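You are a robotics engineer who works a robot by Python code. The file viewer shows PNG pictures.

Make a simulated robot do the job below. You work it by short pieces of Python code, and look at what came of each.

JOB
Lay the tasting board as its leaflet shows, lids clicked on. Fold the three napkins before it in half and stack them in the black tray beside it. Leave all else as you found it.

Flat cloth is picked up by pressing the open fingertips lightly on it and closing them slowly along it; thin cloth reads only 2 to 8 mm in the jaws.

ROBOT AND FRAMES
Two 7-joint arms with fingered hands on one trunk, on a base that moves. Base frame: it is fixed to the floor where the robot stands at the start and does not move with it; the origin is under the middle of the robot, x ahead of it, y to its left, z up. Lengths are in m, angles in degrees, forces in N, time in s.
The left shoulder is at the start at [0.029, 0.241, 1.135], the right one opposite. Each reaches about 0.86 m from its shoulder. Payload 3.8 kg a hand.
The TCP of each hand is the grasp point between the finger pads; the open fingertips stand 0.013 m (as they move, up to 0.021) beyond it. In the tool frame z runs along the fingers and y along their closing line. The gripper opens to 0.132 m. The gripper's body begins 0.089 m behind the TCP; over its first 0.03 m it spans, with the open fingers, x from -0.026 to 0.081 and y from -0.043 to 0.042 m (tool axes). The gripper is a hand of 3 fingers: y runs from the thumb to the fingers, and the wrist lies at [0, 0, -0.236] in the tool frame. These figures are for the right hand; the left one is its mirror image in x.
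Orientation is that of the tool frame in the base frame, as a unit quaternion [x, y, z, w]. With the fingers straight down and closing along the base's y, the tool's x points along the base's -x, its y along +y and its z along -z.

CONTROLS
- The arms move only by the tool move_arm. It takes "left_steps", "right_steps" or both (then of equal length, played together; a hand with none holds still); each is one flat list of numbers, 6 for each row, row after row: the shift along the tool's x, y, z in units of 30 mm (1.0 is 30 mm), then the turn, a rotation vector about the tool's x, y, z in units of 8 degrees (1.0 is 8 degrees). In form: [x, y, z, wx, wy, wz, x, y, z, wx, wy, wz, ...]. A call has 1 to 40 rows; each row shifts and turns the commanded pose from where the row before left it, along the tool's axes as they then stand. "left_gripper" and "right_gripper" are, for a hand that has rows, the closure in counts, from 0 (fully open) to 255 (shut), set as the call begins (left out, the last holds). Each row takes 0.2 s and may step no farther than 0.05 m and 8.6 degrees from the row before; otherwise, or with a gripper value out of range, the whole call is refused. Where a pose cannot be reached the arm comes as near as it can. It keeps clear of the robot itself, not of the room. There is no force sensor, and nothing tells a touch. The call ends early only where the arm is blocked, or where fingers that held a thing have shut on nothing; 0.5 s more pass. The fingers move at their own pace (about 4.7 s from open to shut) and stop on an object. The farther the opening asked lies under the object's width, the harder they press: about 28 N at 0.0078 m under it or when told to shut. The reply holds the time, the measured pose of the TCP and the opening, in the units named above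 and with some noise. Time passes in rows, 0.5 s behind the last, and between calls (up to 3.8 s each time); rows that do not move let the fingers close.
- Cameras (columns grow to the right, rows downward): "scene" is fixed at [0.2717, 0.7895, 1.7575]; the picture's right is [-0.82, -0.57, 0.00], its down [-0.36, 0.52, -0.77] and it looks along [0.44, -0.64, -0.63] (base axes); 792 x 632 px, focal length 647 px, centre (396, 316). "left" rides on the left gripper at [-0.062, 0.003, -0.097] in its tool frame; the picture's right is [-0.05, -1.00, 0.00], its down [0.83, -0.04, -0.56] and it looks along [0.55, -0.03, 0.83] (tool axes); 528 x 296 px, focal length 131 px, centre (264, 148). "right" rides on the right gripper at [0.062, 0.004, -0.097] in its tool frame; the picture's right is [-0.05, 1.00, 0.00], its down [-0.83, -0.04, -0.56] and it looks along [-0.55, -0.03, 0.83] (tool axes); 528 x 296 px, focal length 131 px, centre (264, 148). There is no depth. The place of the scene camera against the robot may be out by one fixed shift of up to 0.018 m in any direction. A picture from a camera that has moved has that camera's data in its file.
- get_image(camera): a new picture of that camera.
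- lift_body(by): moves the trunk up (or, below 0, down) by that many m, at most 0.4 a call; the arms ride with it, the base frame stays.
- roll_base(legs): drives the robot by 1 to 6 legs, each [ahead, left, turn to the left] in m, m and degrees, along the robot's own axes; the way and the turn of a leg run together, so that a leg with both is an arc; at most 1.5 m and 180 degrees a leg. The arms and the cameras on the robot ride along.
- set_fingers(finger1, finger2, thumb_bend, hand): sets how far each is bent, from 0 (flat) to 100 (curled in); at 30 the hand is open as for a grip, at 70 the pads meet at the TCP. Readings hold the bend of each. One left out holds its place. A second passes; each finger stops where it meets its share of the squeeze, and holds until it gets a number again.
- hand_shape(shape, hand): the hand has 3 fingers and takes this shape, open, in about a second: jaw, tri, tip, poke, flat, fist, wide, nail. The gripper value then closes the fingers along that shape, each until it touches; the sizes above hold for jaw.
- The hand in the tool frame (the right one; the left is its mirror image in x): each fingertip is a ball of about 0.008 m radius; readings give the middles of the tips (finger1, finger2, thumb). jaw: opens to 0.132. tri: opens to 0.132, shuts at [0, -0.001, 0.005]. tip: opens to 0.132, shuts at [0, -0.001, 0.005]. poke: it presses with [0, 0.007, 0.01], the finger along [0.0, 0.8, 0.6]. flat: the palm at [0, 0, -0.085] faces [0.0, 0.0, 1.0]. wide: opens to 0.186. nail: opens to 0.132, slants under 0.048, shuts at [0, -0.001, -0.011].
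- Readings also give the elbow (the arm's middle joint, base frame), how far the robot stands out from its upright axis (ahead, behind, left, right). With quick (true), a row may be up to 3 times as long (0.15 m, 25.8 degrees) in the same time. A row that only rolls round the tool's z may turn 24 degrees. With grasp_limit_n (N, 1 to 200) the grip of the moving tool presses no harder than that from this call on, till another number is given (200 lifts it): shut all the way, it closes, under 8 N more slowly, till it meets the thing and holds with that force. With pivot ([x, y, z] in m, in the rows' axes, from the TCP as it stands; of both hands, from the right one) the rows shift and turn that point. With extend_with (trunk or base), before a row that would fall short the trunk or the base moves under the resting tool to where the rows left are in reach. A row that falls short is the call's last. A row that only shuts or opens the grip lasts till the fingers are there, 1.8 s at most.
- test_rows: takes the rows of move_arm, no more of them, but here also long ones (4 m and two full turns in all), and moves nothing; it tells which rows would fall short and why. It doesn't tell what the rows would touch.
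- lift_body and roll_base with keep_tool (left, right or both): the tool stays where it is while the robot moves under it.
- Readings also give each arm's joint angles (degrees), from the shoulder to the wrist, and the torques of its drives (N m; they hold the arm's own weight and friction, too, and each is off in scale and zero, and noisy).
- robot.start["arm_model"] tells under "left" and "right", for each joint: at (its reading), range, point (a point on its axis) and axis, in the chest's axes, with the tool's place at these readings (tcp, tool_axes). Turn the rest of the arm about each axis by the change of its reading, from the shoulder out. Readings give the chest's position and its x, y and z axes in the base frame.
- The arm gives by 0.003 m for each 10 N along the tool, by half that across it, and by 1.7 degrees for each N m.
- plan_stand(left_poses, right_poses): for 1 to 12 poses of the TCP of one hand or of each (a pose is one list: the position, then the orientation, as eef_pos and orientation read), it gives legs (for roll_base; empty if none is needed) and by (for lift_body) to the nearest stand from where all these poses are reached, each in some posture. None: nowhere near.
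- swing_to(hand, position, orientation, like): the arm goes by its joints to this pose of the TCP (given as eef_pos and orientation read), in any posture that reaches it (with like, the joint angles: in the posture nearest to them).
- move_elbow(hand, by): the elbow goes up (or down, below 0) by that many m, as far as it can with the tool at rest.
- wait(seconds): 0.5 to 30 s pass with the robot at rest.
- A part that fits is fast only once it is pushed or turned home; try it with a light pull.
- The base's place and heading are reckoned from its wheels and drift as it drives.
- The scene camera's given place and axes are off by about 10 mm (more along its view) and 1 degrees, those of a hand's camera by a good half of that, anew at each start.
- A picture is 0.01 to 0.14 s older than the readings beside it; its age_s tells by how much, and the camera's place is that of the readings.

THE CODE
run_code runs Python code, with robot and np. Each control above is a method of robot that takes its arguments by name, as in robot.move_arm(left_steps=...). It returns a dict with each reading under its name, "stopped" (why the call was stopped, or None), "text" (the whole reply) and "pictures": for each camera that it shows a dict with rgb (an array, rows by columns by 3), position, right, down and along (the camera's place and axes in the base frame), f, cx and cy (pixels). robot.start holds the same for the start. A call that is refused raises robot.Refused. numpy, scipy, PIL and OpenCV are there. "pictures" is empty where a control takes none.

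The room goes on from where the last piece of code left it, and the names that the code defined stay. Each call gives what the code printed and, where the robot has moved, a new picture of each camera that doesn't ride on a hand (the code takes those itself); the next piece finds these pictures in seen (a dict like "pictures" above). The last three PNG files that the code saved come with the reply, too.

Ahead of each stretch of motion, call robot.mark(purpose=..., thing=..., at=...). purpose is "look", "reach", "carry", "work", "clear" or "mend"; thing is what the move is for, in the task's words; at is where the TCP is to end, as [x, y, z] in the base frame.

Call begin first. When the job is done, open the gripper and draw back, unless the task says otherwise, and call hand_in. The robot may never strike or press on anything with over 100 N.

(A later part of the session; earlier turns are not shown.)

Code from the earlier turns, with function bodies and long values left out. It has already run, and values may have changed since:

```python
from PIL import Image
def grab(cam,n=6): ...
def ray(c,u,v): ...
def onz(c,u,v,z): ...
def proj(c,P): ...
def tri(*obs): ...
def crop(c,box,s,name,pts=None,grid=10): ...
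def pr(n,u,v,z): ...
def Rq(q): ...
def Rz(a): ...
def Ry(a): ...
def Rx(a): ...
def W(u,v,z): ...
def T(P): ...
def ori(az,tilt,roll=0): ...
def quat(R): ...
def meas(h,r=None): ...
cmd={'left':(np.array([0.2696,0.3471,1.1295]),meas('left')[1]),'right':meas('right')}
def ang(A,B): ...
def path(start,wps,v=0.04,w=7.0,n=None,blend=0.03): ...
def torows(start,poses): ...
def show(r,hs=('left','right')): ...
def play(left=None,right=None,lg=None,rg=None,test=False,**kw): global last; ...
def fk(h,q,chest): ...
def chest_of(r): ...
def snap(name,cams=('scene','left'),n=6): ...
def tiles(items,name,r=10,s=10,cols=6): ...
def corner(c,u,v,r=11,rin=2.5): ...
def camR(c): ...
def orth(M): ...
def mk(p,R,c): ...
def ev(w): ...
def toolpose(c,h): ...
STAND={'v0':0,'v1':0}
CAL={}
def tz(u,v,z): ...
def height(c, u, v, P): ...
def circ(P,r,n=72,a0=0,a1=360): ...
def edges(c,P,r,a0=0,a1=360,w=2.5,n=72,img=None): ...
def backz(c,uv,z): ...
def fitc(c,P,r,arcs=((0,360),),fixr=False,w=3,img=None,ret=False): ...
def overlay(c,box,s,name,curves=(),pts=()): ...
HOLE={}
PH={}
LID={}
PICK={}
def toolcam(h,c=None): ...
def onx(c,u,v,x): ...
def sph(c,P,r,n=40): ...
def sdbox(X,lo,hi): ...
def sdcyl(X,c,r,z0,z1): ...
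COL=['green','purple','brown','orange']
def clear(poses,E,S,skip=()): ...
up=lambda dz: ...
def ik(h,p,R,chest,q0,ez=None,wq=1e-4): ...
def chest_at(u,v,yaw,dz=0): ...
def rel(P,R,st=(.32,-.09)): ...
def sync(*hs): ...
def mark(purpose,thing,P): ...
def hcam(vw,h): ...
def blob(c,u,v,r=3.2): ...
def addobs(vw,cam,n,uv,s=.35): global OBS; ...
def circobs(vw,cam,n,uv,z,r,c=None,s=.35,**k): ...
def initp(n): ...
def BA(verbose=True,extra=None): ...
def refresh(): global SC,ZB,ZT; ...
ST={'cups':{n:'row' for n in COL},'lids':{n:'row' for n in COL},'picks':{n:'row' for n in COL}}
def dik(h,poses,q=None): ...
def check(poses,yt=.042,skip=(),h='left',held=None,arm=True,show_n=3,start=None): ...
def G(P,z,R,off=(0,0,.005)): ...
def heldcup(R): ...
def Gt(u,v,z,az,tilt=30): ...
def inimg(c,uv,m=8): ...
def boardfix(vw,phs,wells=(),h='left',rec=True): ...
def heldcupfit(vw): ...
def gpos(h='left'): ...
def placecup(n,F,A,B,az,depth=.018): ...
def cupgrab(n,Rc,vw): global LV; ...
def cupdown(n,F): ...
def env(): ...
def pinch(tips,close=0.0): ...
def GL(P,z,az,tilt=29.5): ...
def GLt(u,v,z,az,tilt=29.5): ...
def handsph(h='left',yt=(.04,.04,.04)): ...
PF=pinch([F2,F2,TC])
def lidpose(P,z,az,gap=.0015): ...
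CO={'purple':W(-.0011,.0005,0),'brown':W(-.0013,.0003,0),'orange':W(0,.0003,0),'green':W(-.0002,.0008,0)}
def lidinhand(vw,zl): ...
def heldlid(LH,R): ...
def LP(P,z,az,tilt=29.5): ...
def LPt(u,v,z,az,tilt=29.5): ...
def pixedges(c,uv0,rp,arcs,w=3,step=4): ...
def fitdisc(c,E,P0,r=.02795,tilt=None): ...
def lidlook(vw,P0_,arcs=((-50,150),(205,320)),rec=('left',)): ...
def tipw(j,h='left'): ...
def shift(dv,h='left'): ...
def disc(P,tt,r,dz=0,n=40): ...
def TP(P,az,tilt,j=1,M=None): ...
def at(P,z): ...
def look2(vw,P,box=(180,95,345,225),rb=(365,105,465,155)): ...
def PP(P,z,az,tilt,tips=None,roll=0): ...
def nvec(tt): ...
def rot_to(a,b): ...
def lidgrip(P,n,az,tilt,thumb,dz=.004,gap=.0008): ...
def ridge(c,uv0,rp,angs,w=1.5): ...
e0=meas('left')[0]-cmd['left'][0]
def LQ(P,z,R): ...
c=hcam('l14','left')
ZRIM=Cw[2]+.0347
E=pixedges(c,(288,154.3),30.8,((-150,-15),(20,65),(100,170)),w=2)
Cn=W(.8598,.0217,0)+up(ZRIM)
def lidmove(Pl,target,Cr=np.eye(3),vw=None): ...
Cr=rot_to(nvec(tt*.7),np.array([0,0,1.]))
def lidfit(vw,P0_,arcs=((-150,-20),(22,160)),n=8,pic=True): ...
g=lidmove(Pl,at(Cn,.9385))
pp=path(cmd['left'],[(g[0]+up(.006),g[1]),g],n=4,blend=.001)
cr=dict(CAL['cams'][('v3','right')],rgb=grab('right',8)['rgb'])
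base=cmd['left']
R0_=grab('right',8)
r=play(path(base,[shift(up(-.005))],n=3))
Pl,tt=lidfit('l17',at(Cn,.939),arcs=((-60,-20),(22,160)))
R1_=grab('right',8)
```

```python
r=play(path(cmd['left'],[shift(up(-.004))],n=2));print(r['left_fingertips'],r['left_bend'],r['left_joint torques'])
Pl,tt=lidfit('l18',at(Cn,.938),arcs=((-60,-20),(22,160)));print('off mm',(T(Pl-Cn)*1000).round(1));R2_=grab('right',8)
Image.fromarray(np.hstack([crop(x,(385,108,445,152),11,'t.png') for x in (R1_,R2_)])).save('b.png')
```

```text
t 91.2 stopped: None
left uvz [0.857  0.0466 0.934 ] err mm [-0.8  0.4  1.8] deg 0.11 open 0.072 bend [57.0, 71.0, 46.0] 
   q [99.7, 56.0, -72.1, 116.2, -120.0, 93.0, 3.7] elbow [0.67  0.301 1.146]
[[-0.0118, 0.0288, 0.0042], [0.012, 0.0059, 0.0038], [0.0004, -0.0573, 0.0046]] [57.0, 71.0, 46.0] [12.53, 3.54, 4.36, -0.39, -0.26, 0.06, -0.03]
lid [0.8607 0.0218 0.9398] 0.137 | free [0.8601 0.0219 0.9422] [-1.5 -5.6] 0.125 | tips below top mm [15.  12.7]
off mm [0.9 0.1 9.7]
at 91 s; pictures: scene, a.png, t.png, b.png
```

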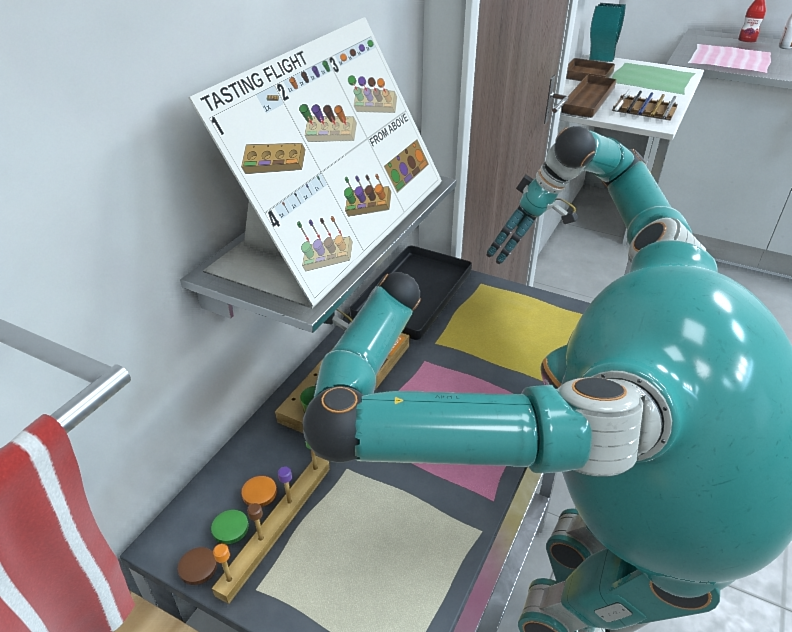

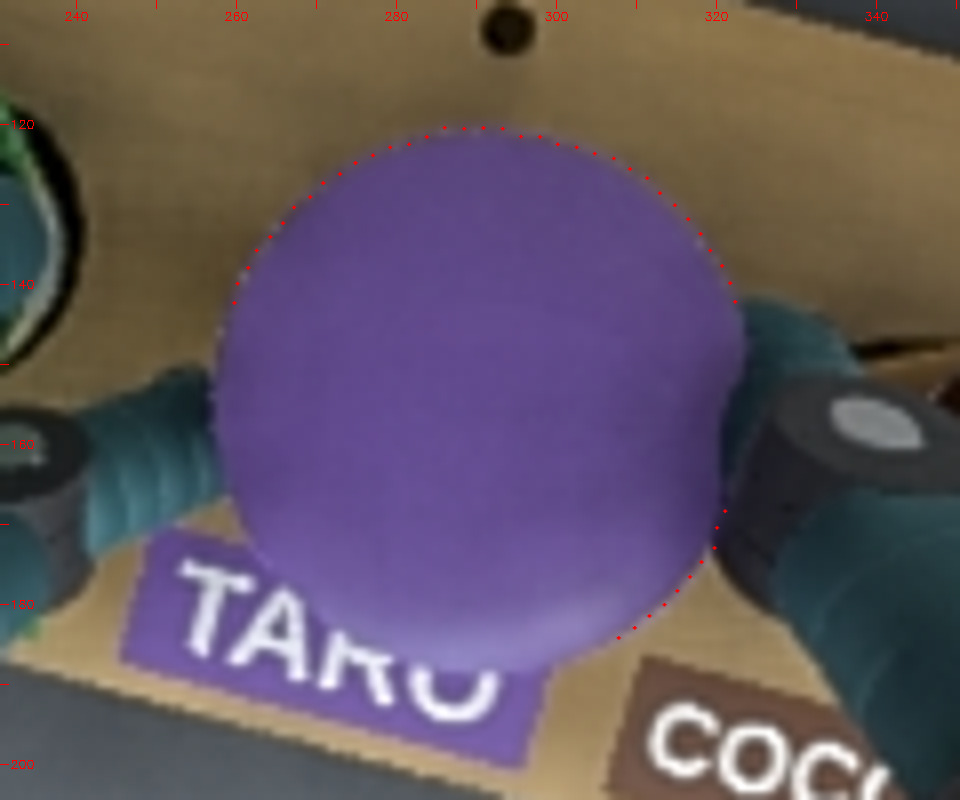

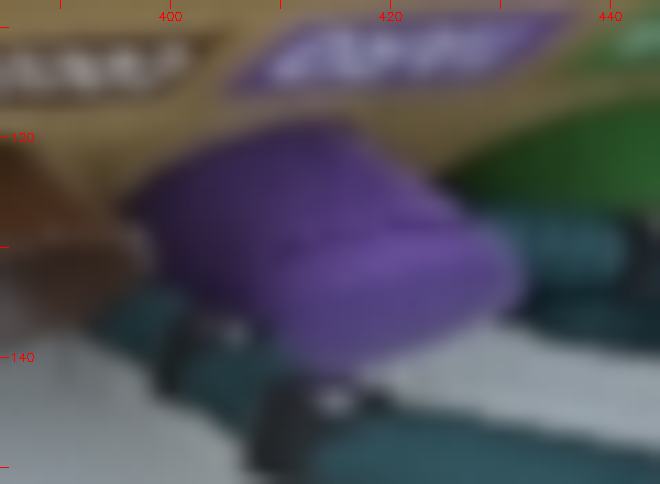

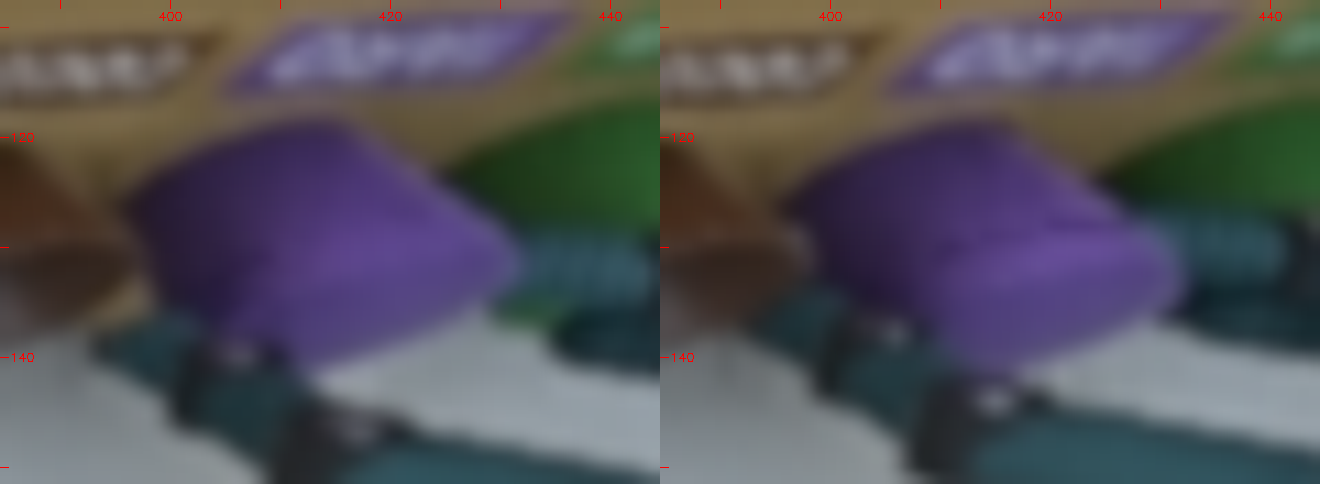

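```python
last=robot.set_fingers(finger2=62,thumb_bend=38,hand='left');print(last['time'],last['left_fingertips'],last['left_bend'])
Pl,tt=lidfit('l19',at(Cn,.939),arcs=((-60,-20),(22,160)));print('off mm',(T(Pl-Cn)*1000).round(1))
def force(r,r0,h='left'):
    q=np.array(r[h+'_joint angles']);ch=chest_of(r);a,B,J=fk(h,q,ch);Jm=np.zeros((3,7))
    for i in range(7): dq=q.copy();dq[i]+=.01;Jm[:,i]=(fk(h,dq,ch)[0]-a)/np.radians(.01)
    return T(-np.linalg.lstsq(Jm.T,np.array(r[h+'_joint torques'])-r0[h+'_joint torques'],rcond=None)[0]).round(1)
def THP(P,z,az,tilt,roll=5):
    R=ori(az,tilt)@Rx(-roll)@PF[1];return (at(P,z)-e0-R@np.array(last['left_fingertips'][2]),R)
e0=W(-.001,0,.001)
g=THP(Pl,.954,15,38);print('tips z',[round((g[0]+g[1]@np.array(x))[2],4) for x in last['left_fingertips']])
```

```text
92.3 [[-0.0118, 0.0288, 0.0042], [0.0126, 0.0217, 0.0045], [-0.0005, -0.067, 0.0044]] [57.0, 62.0, 38.0]
lid [0.8612 0.0207 0.9389] 0.107 | free [0.8611 0.0208 0.9388] [-0.8  1.1] 0.127 | tips below top mm [14.7 12.3]
off mm [ 1.4 -1.   8.8]
tips z [np.float64(0.9749), np.float64(0.959), np.float64(0.953)]
at 92 s; pictures: scene, a.png
```

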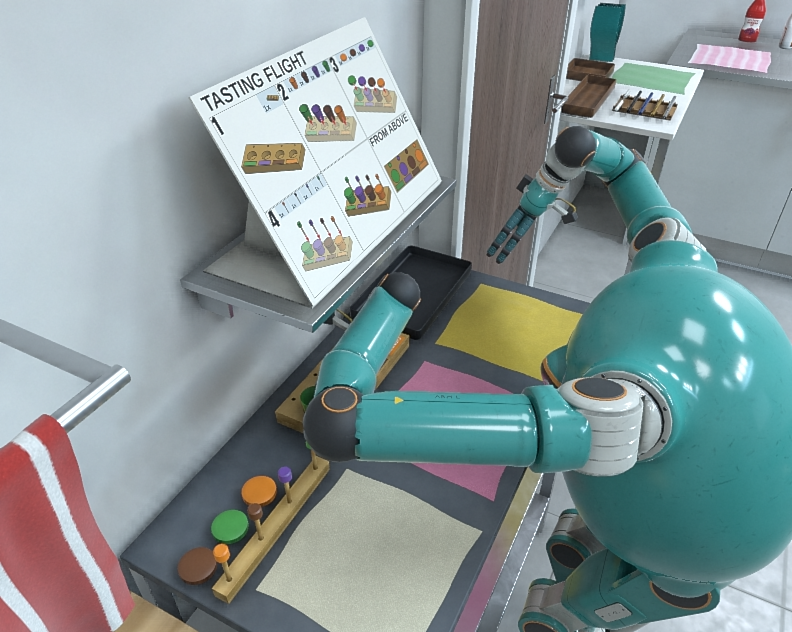

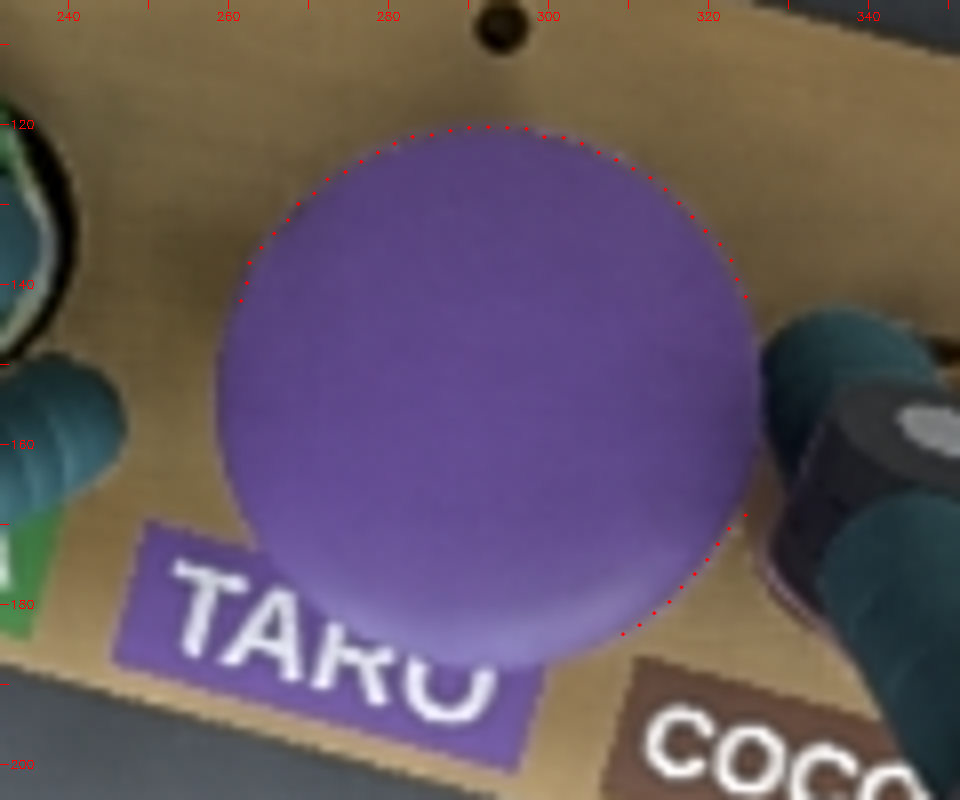

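```python
w=[shift(up(.012)+W(0,-.002,0)),THP(tipw(2)+W(0,-.001,0),.953,15,36,3),THP(Pl,.953,10,37)]
pp=path(cmd['left'],w,v=.025,blend=.006)
if check(pp,yt=(.029,.022,.067),show_n=4)>=1:
    mark('work','purple lid',THP(Pl,.945,10,37)[0])
    r0=play(pp);print(T(tipw(2)))
    for z in (.9425,.937):
        r=play(path(cmd['left'],[THP(Pl,z,10,37)],n=3));print('thumb',T(tipw(2)),r['left_fingertips'][2],'F',force(r,r0))
    c=look2('l20',at(Pl,.9385),box=(255,95,405,215))
```

```text
pred q [ 102.   64.  -73.  123. -122.   93.   -6.] elbow [0.647 0.334 1.17 ]
  clear 5 rows [(-1, 'cupbrown', 1), (0, 'cupgreen', 1), (10, 'cuppurple', 1), (18, 'shelf', 2)]
at 92 s; pictures: none, as the robot has not moved
```

```python
w=[shift(up(.014)),THP(tipw(2),.953,15,36,3),THP(Pl,.953,10,37)]
pp=path(cmd['left'],w,v=.022,blend=.006)
if check(pp,yt=(.029,.022,.067),show_n=4)>=-1:
    mark('work','purple lid',THP(Pl,.945,10,37)[0])
    r0=play(pp);print(T(tipw(2)))
    for z in (.9425,.937):
        r=play(path(cmd['left'],[THP(Pl,z,10,37)],n=3));print('thumb',T(tipw(2)),r['left_fingertips'][2],'F',force(r,r0))
    c=look2('l20',at(Pl,.9385),box=(255,95,405,215))
```

```text
pred q [ 102.   64.  -73.  123. -122.   93.   -6.] elbow [0.647 0.334 1.17 ]
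  clear 6 rows [(0, 'cupbrown', 1), (0, 'cupgreen', 1), (9, 'cuppurple', 1), (16, 'shelf', 3)]
t 94.0 stopped: None
left uvz [0.8521 0.0859 0.9664] err mm [-1.4  0.1  0.8] deg 0.31 open 0.08 bend [57.0, 62.0, 39.0] 
   q [101.4, 64.2, -72.3, 123.6, -122.0, 92.8, -5.9] elbow [0.647 0.335 1.169]
[0.8606 0.0226 0.9532]
t 95.0 stopped: None
left uvz [0.8529 0.0845 0.9606] err mm [-0.4  0.5  5.9] deg 1.43 open 0.0838 bend [57.0, 62.0, 38.0] 
   q [100.2, 64.2, -72.3, 123.9, -123.3, 91.6, -4.8] elbow [0.646 0.337 1.164]
thumb [0.8611 0.0175 0.9495] [-0.0005, -0.0683, 0.0031] F [-0.   2.3  9.8]
t 96.1 stopped: None
left uvz [0.8531 0.0848 0.9591] err mm [-1.1 -2.6 10.3] deg 2.56 open 0.0777 bend [57.0, 62.0, 43.0] 
   q [99.4, 65.2, -72.0, 124.4, -123.9, 90.2, -4.7] elbow [0.642 0.342 1.163]
thumb [0.8613 0.0228 0.9482] [-0.0001, -0.0633, 0.0048] F [-1.2  1.3 16.6]
at 96 s; pictures: scene, a.png, b.png
```

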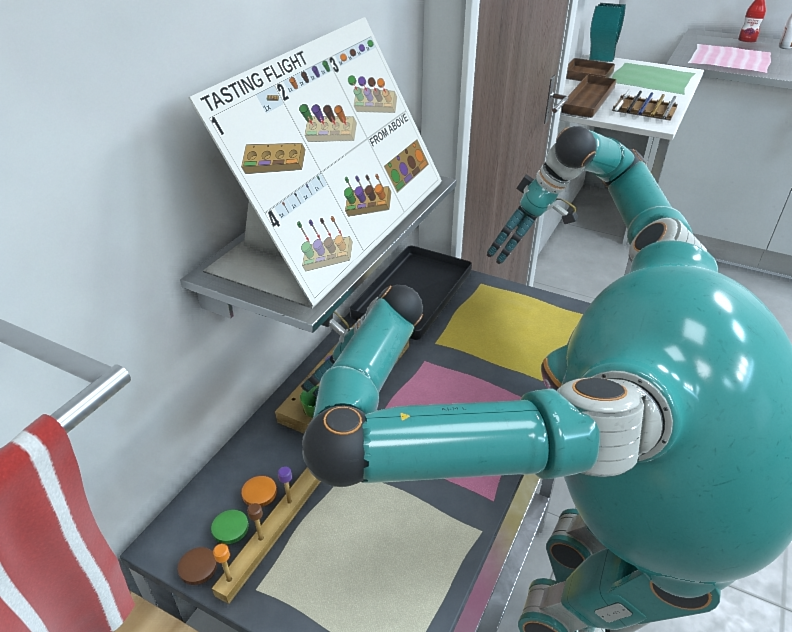

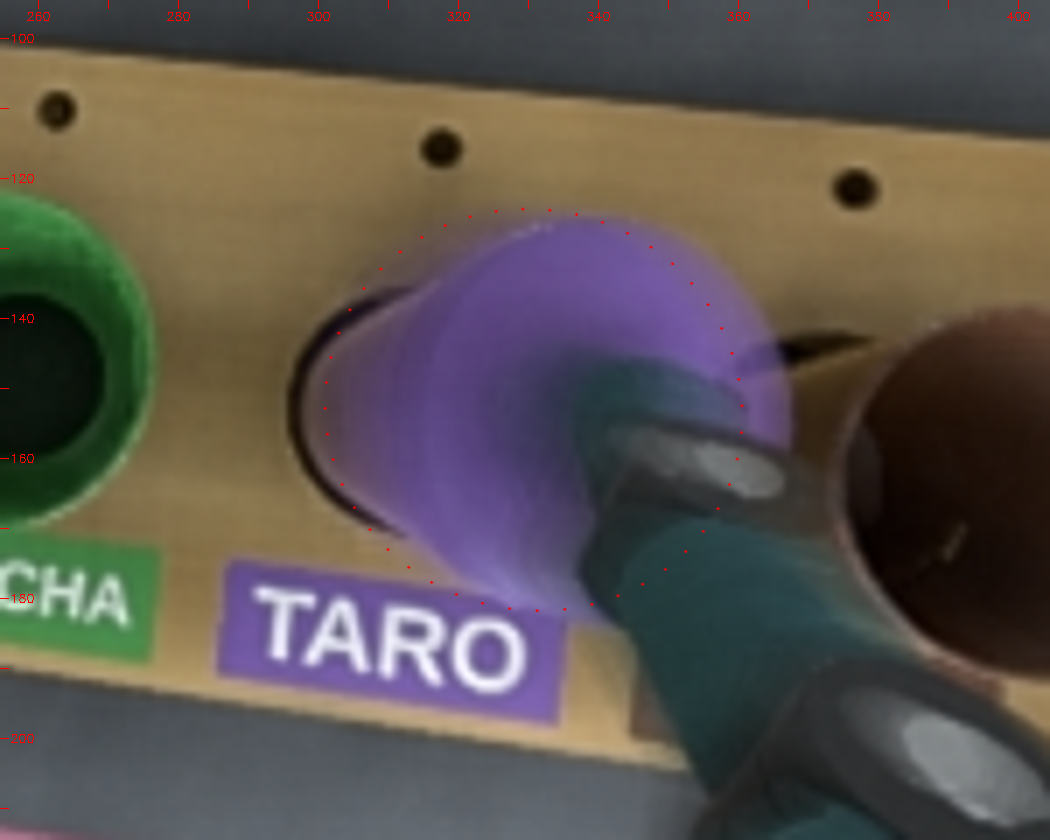

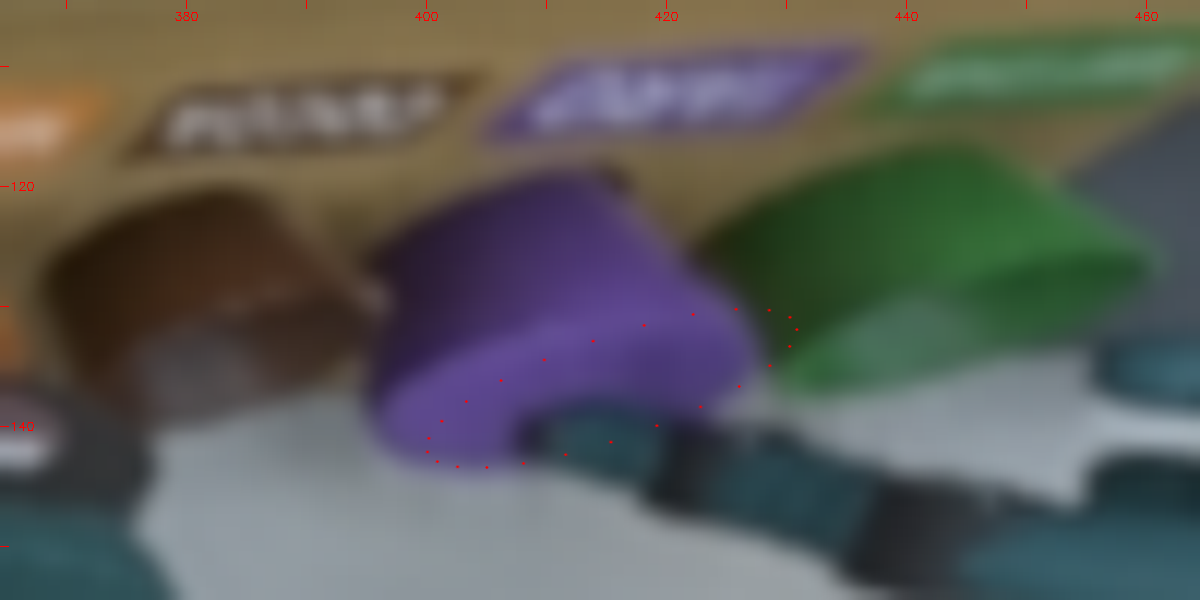

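```python
a0=grab('left',1);b0=grab('right',1)
r=play(path(cmd['left'],[shift(up(.019))],n=3));print(r['left_fingertips'],r['left_bend'],T(tipw(2)))
c=look2('l21',at(Pl,.9385),box=(255,95,405,215))
Image.fromarray(np.hstack([crop(a0,(255,95,405,215),5,'t.png'),crop(b0,(365,105,465,155),12,'t.png')])).save('c.png')
```

```text
t 97.6 stopped: None
left uvz [0.8532 0.0878 0.9686] err mm [-0.9  0.4  0.8] deg 0.18 open 0.075 bend [57.0, 62.0, 52.0] 
   q [101.6, 64.5, -73.0, 123.6, -122.0, 92.3, -5.8] elbow [0.645 0.336 1.173]
[[-0.0118, 0.0288, 0.0042], [0.0126, 0.0217, 0.0045], [0.0001, -0.0601, 0.0066]] [57.0, 62.0, 52.0] [0.862  0.0298 0.9539]
at 98 s; pictures: scene, b.png, t.png, c.png
```

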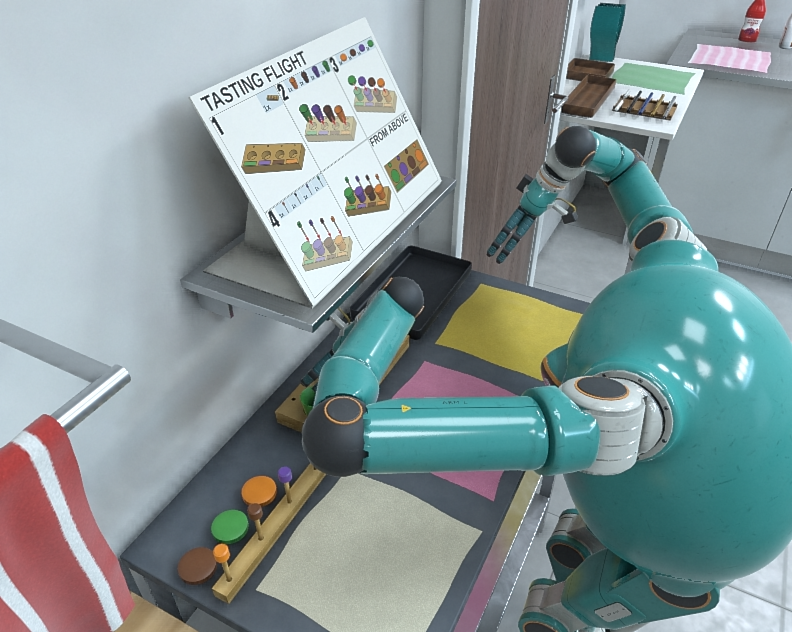

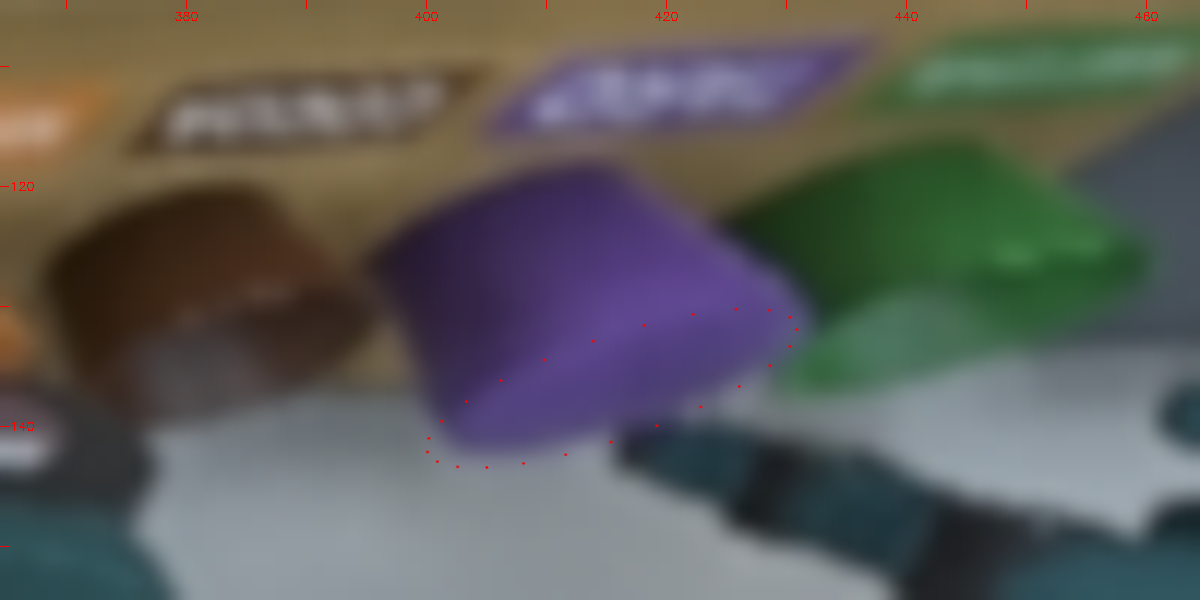

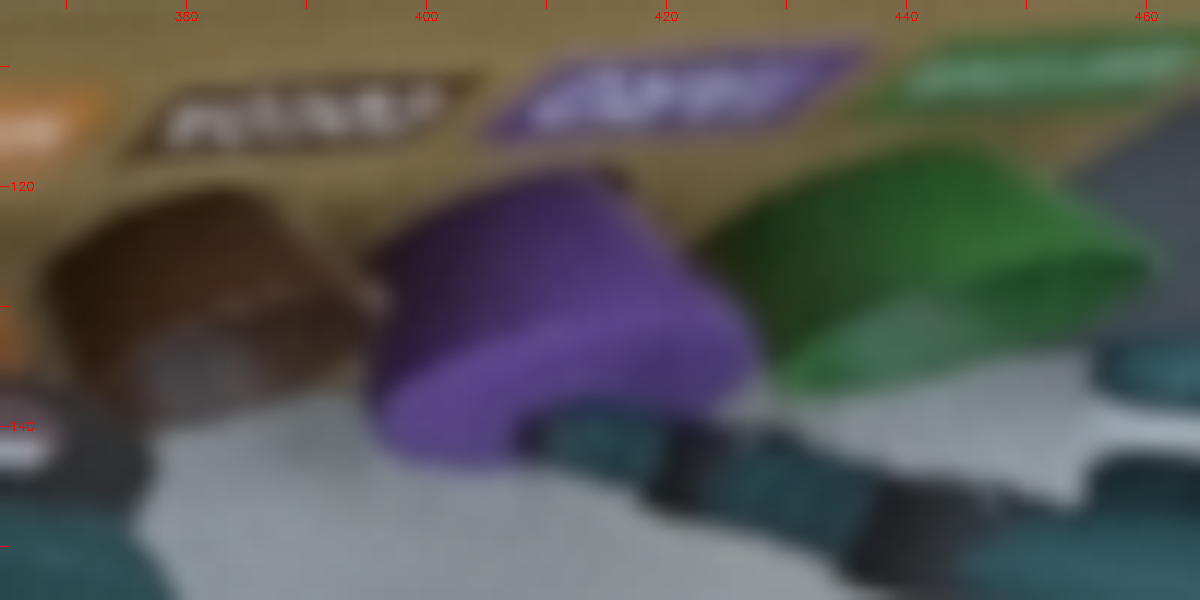

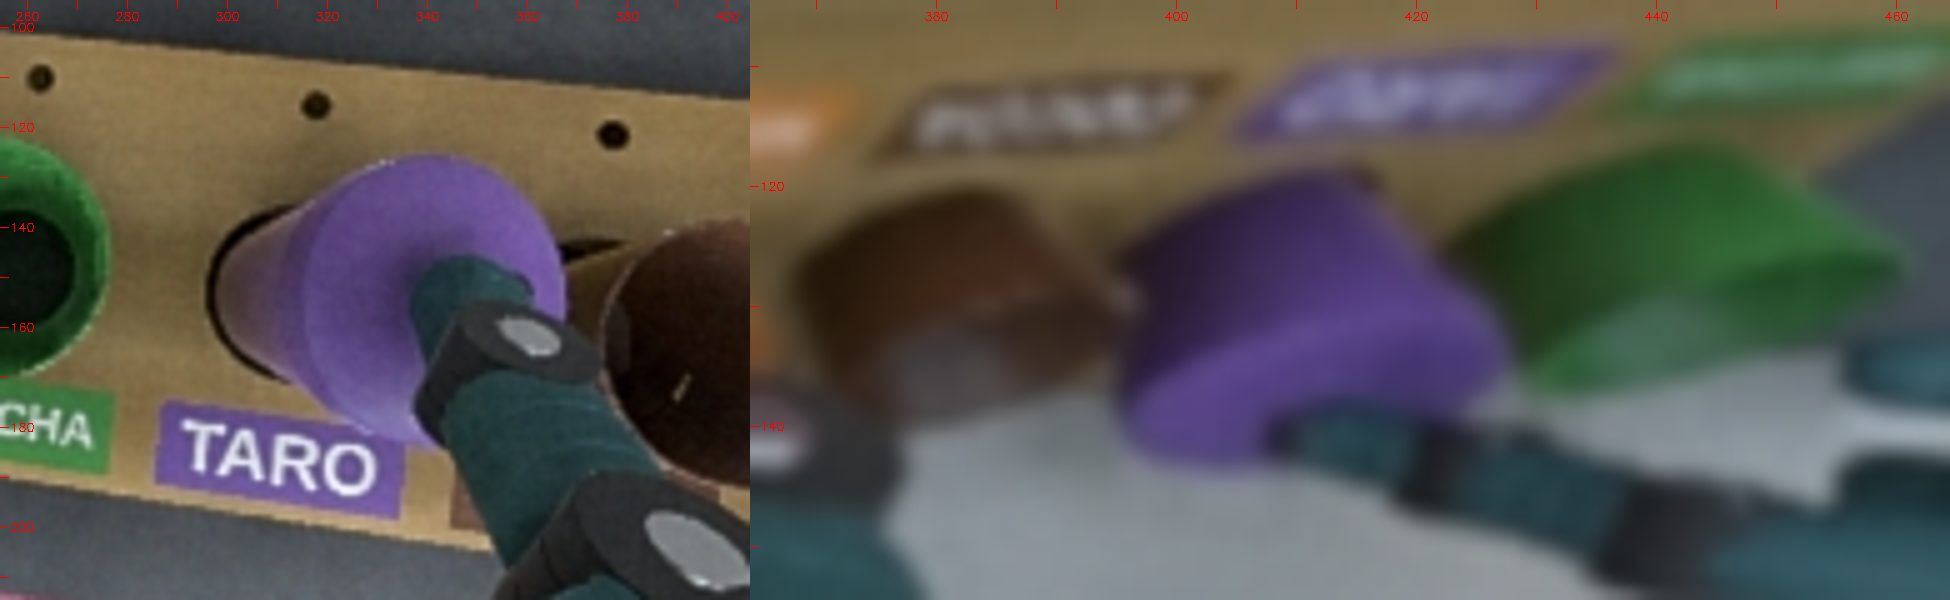

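```python
d=snap('l21',('left',),n=10);c=hcam('l21','left');F=boardfix('l21',['green','purple','brown'],rec=False);Cw=F(HOLE['purple'])
P0_=at(Cw,.938);P=P0_
for w in (5,2,1.2):
    E=np.vstack([edges(c,P,.028,a0,a1,w,30) for a0,a1 in ((-70,40),(140,190))]);P,tt,e=fitdisc(c,E,P)
print(T(P),e,'above board',P[2]-Cw[2],T(P-Cw),fitdisc(c,E,P,tilt=np.zeros(2))[1:])
overlay(c,(275,105,385,200),10,'a.png',[circ(P,.028,60)],[]);crop(c,(275,105,385,200),10,'b.png',E)
for vw,phs in (('l19',['purple']),('l16',['purple'])):
    c_=hcam(vw,'left');print(vw,proj(c_,PH['purple']))
print(T(fitc(c,F(HOLE['green'])+up(.0347),.0263)[0]-F(HOLE['green'])))
```

```text
board shift mm [ 0.11  0.69 -0.46] yaw -0.09 res px [-0.   0.1  0.1 -0.1 -0.   0. ]
[0.861  0.0247 0.9375] 0.114 above board 0.04254760742850827 [-0.0005  0.0004  0.0425] (array([-0.4,  2.7]), np.float64(0.102))
l19 [294.7247 108.4368]
l16 [292.9092 110.4443]
[-0.0023  0.0024  0.0347]
at 98 s; pictures: a.png, b.png
```

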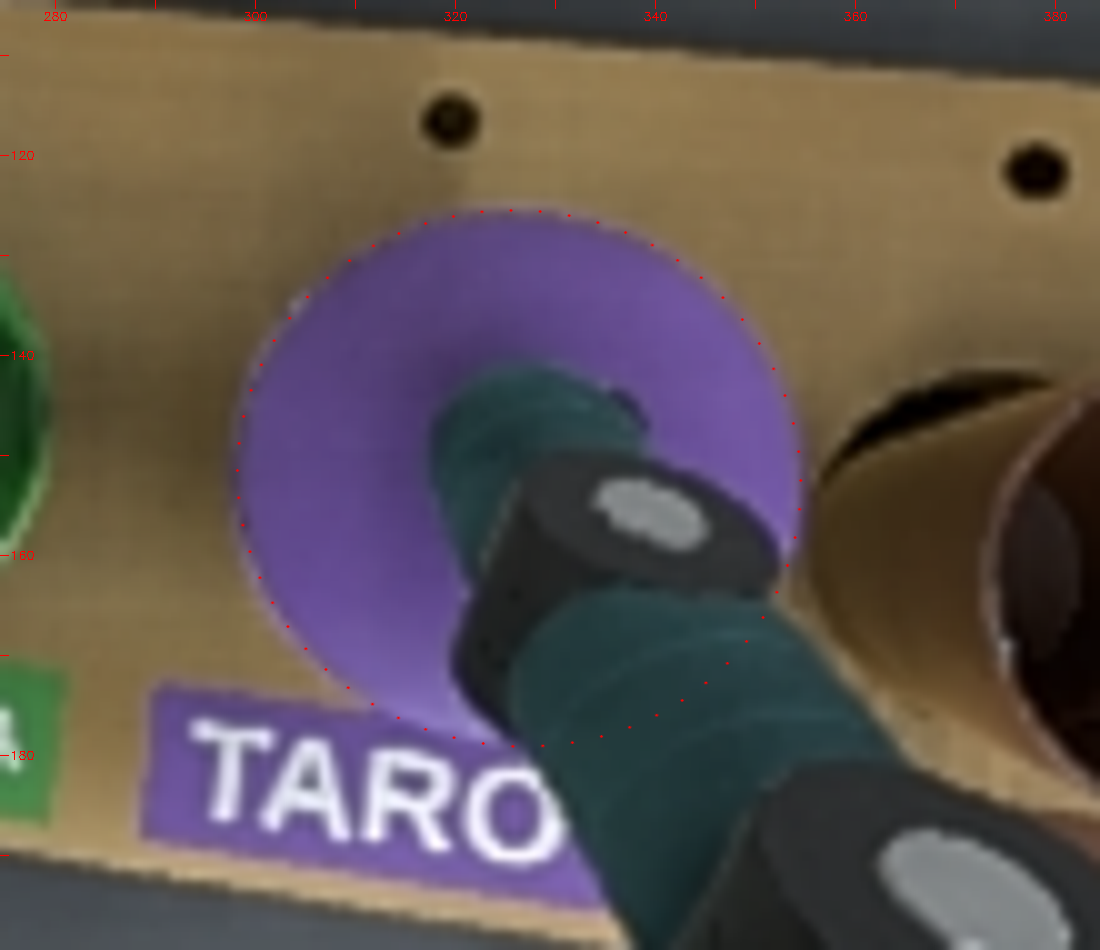

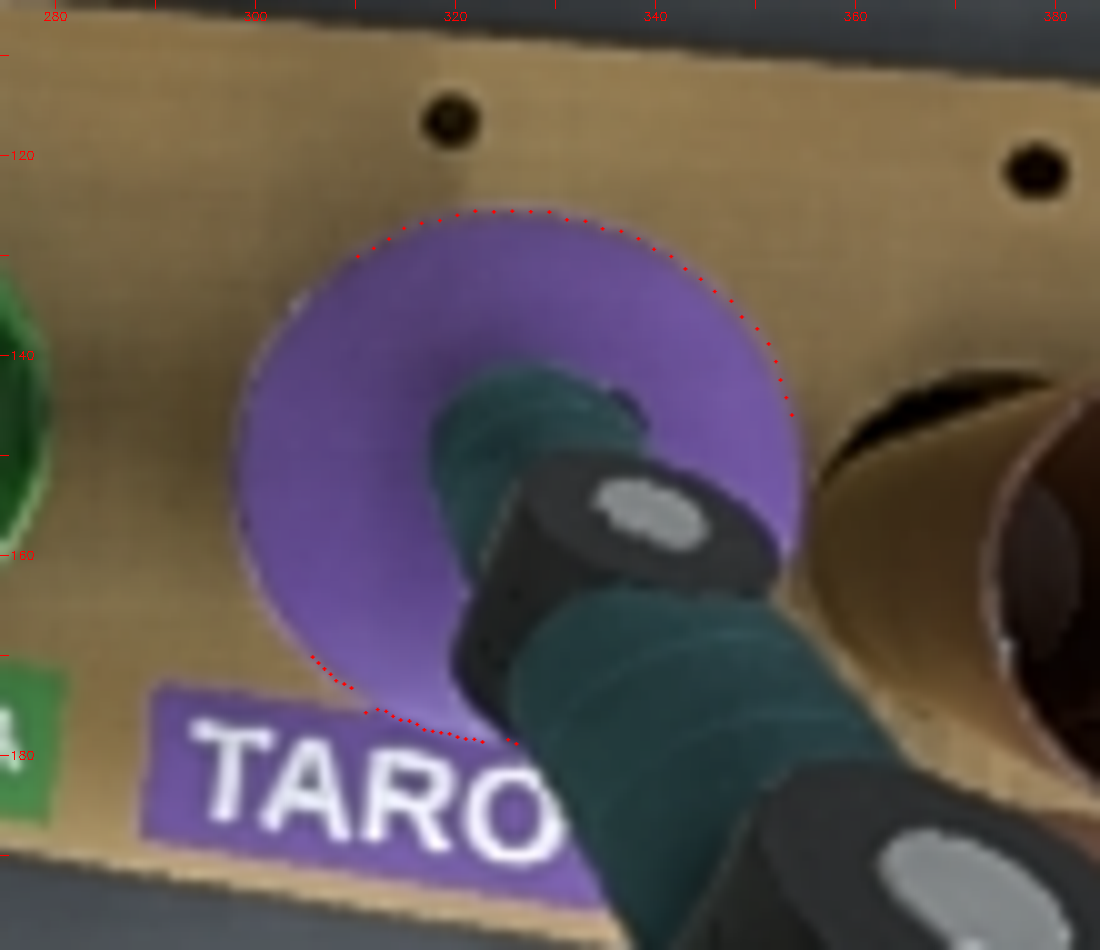

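```python
ST['lids']['purple']='in';CO['green']=(fitc(c,F(HOLE['green'])+up(.0347),.0263)[0]-F(HOLE['green']))*[1,1,0];CO['purple']=(P-Cw)*[1,1,0]
_env2=env
def env():
    E=_env2()
    for n in COL:
        if ST['lids'][n]=='in': E['lid'+n]=('c',T(HOLE[n]+CO[n]),.028,.93,.9395)
        if ST['cups'][n]=='in': E['cup'+n]=('c',T(HOLE[n]+CO[n]),.0262,.9,.9305)
    return E
TH0=np.array([0,-.066,.0044]);F2=np.array([.012,.0045,.003]);PF=pinch([F2,F2,TH0])
def lidgrip(P,az,tilt=29.5,dz=.0042,gap=.001):
    R=ori(az,tilt)@PF[1];d=ori(az,tilt)[:,1];return (P-up(dz)-d*(.036+gap)-R@TH0,R)
for n in ('orange','green','brown'):
    print(n,[(a,clear([(lidgrip(LID[n],a)[0]+up(z),lidgrip(LID[n],a)[1]) for z in (0,.012)],env(),handsph(yt=(.02,.01,.066)),['lid'+n])[0]) for a in ((-56,-52,-48,-44,-40) if n!='brown' else (-34,-30,-26,-22,-18))])
last=robot.set_fingers(finger1=62,finger2=69,thumb_bend=38,hand='left');print(last['left_fingertips'],last['left_bend'])
t=T(LID['orange']);g=lidgrip(LID['orange'],-46);pre=(g[0]+W(.016,0,.024),g[1])
pp=path(cmd['left'],[GLt(.875,.12,.962,-15,38),GLt(.885,.25,.95,-40,33),pre],v=.022,w=5)
m=check(pp,yt=(.02,.01,.066),show_n=5);m2=check(pp,yt=(.02,.01,.087),arm=False)
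if min(m,m2)>3:
    mark('reach','orange lid',g[0]);r=play(pp);print(r['left_fingertips'],r['left_bend'])
    LV='m1';STAND[LV]=1;d=snap(LV,('left',));c=hcam(LV,'left')
    overlay(c,(160,40,528,296),3.8,'a.png',[circ(LID[n],.028,36) for n in COL]+[circ(PICK[n],.0095,12) for n in COL],[tipw(j) for j in range(3)])
```

```text
orange [(-56, (4, 'knobpurple')), (-52, (3, 'knobpurple')), (-48, (2, 'knobpurple')), (-44, (1, 'knobpurple')), (-40, (1, 'knobpurple'))]
green [(-56, (5, 'knobbrown')), (-52, (4, 'knobbrown')), (-48, (3, 'knobbrown')), (-44, (2, 'knobbrown')), (-40, (2, 'knobbrown'))]
brown [(-34, (-8, 'towel')), (-30, (-3, 'towel')), (-26, (2, 'knoborange')), (-22, (1, 'knoborange')), (-18, (1, 'knoborange'))]
[[-0.012, 0.0208, 0.0048], [0.0119, 0.0105, 0.0054], [-0.0013, -0.0654, 0.004]] [62.0, 69.0, 39.0]
  pred q [  82.   89.  -70.   86.  -63.   54. -137.] elbow [0.531 0.434 1.166]
  clear 16 rows [(6, 'lidpurple', 1), (8, 'shelf', 7), (11, 'lidorange', 16), (15, 'cuppurple', 1), (15, 'knobpurple', 16)]
  clear 16 rows [(3, 'lidpurple', 1), (9, 'shelf', 7), (12, 'cuppurple', 1)]
at 99 s; pictures: scene
```

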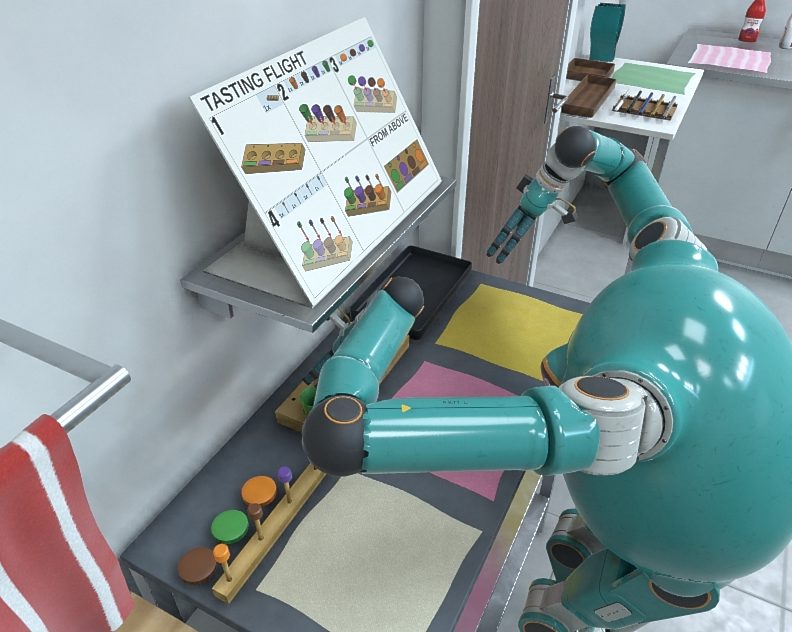

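```python
g=lidgrip(LID['orange'],-54);pre=(g[0]+W(.012,0,.022),g[1])
pp=path(cmd['left'],[GLt(.872,.12,.962,-15,39),GLt(.885,.25,.945,-44,33),pre],v=.036,w=7)
if check(pp,yt=(.02,.01,.066),show_n=5)>3:
    mark('reach','orange lid',g[0]);r=play(pp);print(r['left_fingertips'],r['left_bend'])
    LV='m1';STAND[LV]=1;d=snap(LV,('left',));c=hcam(LV,'left')
    overlay(c,(160,40,528,296),3.8,'a.png',[circ(LID[n],.028,36) for n in COL]+[circ(PICK[n],.0095,12) for n in COL],[tipw(j) for j in range(3)])
```

```text
pred q [  82.   87.  -71.   82.  -59.   58. -148.] elbow [0.539 0.43  1.162]
  clear 12 rows [(6, 'lidpurple', 1), (9, 'lidorange', 12), (11, 'knobpurple', 12), (11, 'shelf', 6), (15, 'cuppurple', 1)]
t 101.6 stopped: None
left uvz [0.8935 0.2903 0.9042] err mm [-1. -0.  1.] deg 0.37 open 0.072 bend [62.0, 69.0, 39.0] 
   q [82.2, 87.7, -69.7, 82.3, -59.4, 58.7, -148.4] elbow [0.538 0.432 1.16 ]
[[-0.012, 0.0208, 0.0048], [0.0119, 0.0105, 0.0054], [-0.0013, -0.0654, 0.004]] [62.0, 69.0, 39.0]
at 102 s; pictures: scene, a.png
```

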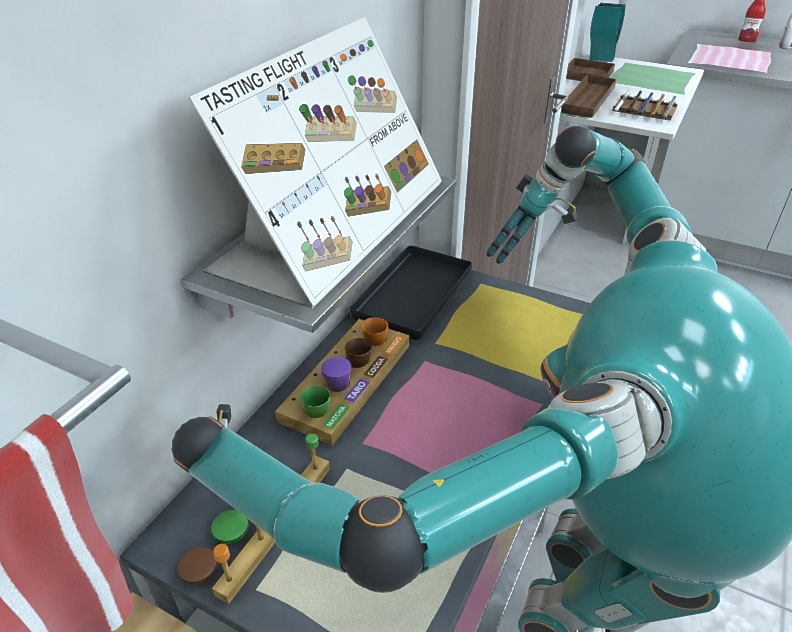

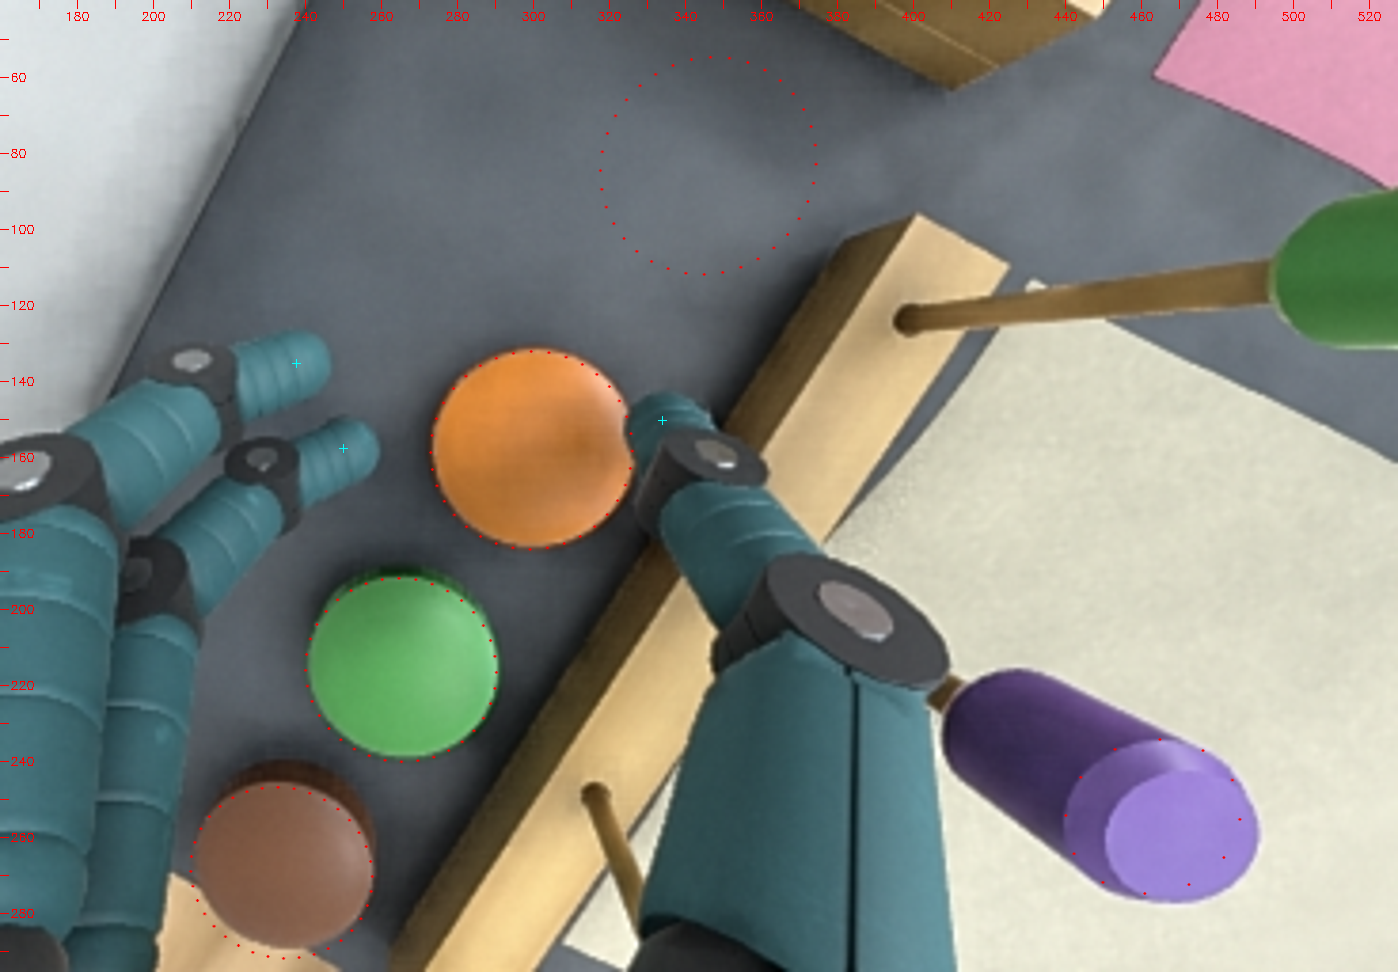

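```python
tc=toolcam('left')
def ang_(a,b): return np.arccos(ray(tc,*a)[1]@ray(tc,*b)[1])
print('pip',onx(tc,385,200,-.011))
axis=[]
for v,(ul,ur) in ((225,(345.5,403.5)),(250,(338.5,406.5)),(275,(331,409.5))):
    # tangent planes -> centre on x=0
    dl=ray(tc,ul,v)[1];dr=ray(tc,ur,v)[1];dm=(dl+dr)/np.linalg.norm(dl+dr);o=tc['position'];t=-o[0]/dm[0];axis.append(o+t*dm);print(v,o+t*dm,'r',t*np.sin(ang_((ul,v),(ur,v))/2))
P,rr,e=fitc(c,LID['orange'],.028,w=2);print((T(P-LID['orange'])*1000).round(1),rr,e)
a,b=axis[0],axis[-1];L_=np.array([a+(b-a)*s for s in np.linspace(-.3,2.5,40)]);L_=L_[L_[:,2]>-.105]
for az in (-62,-58,-54,-50):
    out=[]
    for dz,du in ((0,0),(.006,0),(.012,.001)):
        p,R=lidgrip(P,az);X=T(p+W(du,0,dz)+L_@R.T);out.append(round((sdcyl(X,T(PICK['purple']),.0097,.944,.960).min()-.0105)*1000,1))
    print(az,out,clear([lidgrip(P,az)],{k:v for k,v in env().items() if k=='rack'},handsph(yt=(.02,.01,.066))))
```

```text
pip [-0.011  -0.0625 -0.0537]
225 [ 0.     -0.0569 -0.0604] r 0.011627308116652099
250 [ 0.     -0.0483 -0.071 ] r 0.012128259473613298
275 [ 0.     -0.0418 -0.079 ] r 0.012664346209655718
[-0.5 -0.8  0. ] 0.027992345171898577 0.08
-62 [np.float64(11.4), np.float64(7.4), np.float64(4.6)] [(3, 'rack')]
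-58 [np.float64(9.9), np.float64(6.0), np.float64(3.1)] [(4, 'rack')]
-54 [np.float64(8.4), np.float64(4.8), np.float64(2.2)] [(5, 'rack')]
-50 [np.float64(7.1), np.float64(3.8), np.float64(1.6)] [(6, 'rack')]
at 102 s; pictures: none, as the robot has not moved
```

```python
TH0=np.array([-.0005,-.0654,.004]);PF=pinch([F2,F2,TH0])
def takelid(n,P,az):
    e0=meas('left')[0]-cmd['left'][0];g=lidgrip(P,az);g=(g[0]-e0,g[1]);d=ori(az,30)[:,1]
    pp=path(cmd['left'],[(g[0]+up(.013)+d*.004,g[1]),(g[0]+up(.006),g[1]),g],n=5,blend=.003)
    if check(pp,yt=(.02,.01,.066),arm=False,skip=['lid'+n])<1: return None
    play(pp);global last
    last=robot.set_fingers(finger2=74,hand='left');print(last['time'],last['left_fingertips'],last['left_bend'])
    return lidfit('m_'+n,P,arcs=((-150,-25),(25,155)))
Pl,tt=takelid('orange',P,-58);print((T(Pl-P)*1000).round(1))
```

```text
clear 5 rows [(4, 'rack', 5), (7, 'knobpurple', 3), (7, 'stickpurple', 5)]
t 102.9 stopped: None
left uvz [0.8819 0.2881 0.8803] err mm [-1.1  0.7  0.2] deg 0.20 open 0.072 bend [62.0, 69.0, 39.0] 
   q [78.9, 87.5, -69.4, 83.4, -58.6, 57.0, -153.6] elbow [0.535 0.434 1.152]
104.2 [[-0.012, 0.0208, 0.0048], [0.012, -0.0019, -0.0002], [0.0002, -0.0687, 0.0041]] [62.0, 75.0, 37.0]
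lid [0.8486 0.279  0.8782] 0.074 | free [0.8484 0.2788 0.8783] [-1.4 -1.7] 0.071 | tips below top mm [2.9 6.1]
[-5.8 -0.6  1. ]
at 104 s; pictures: scene, a.png
```

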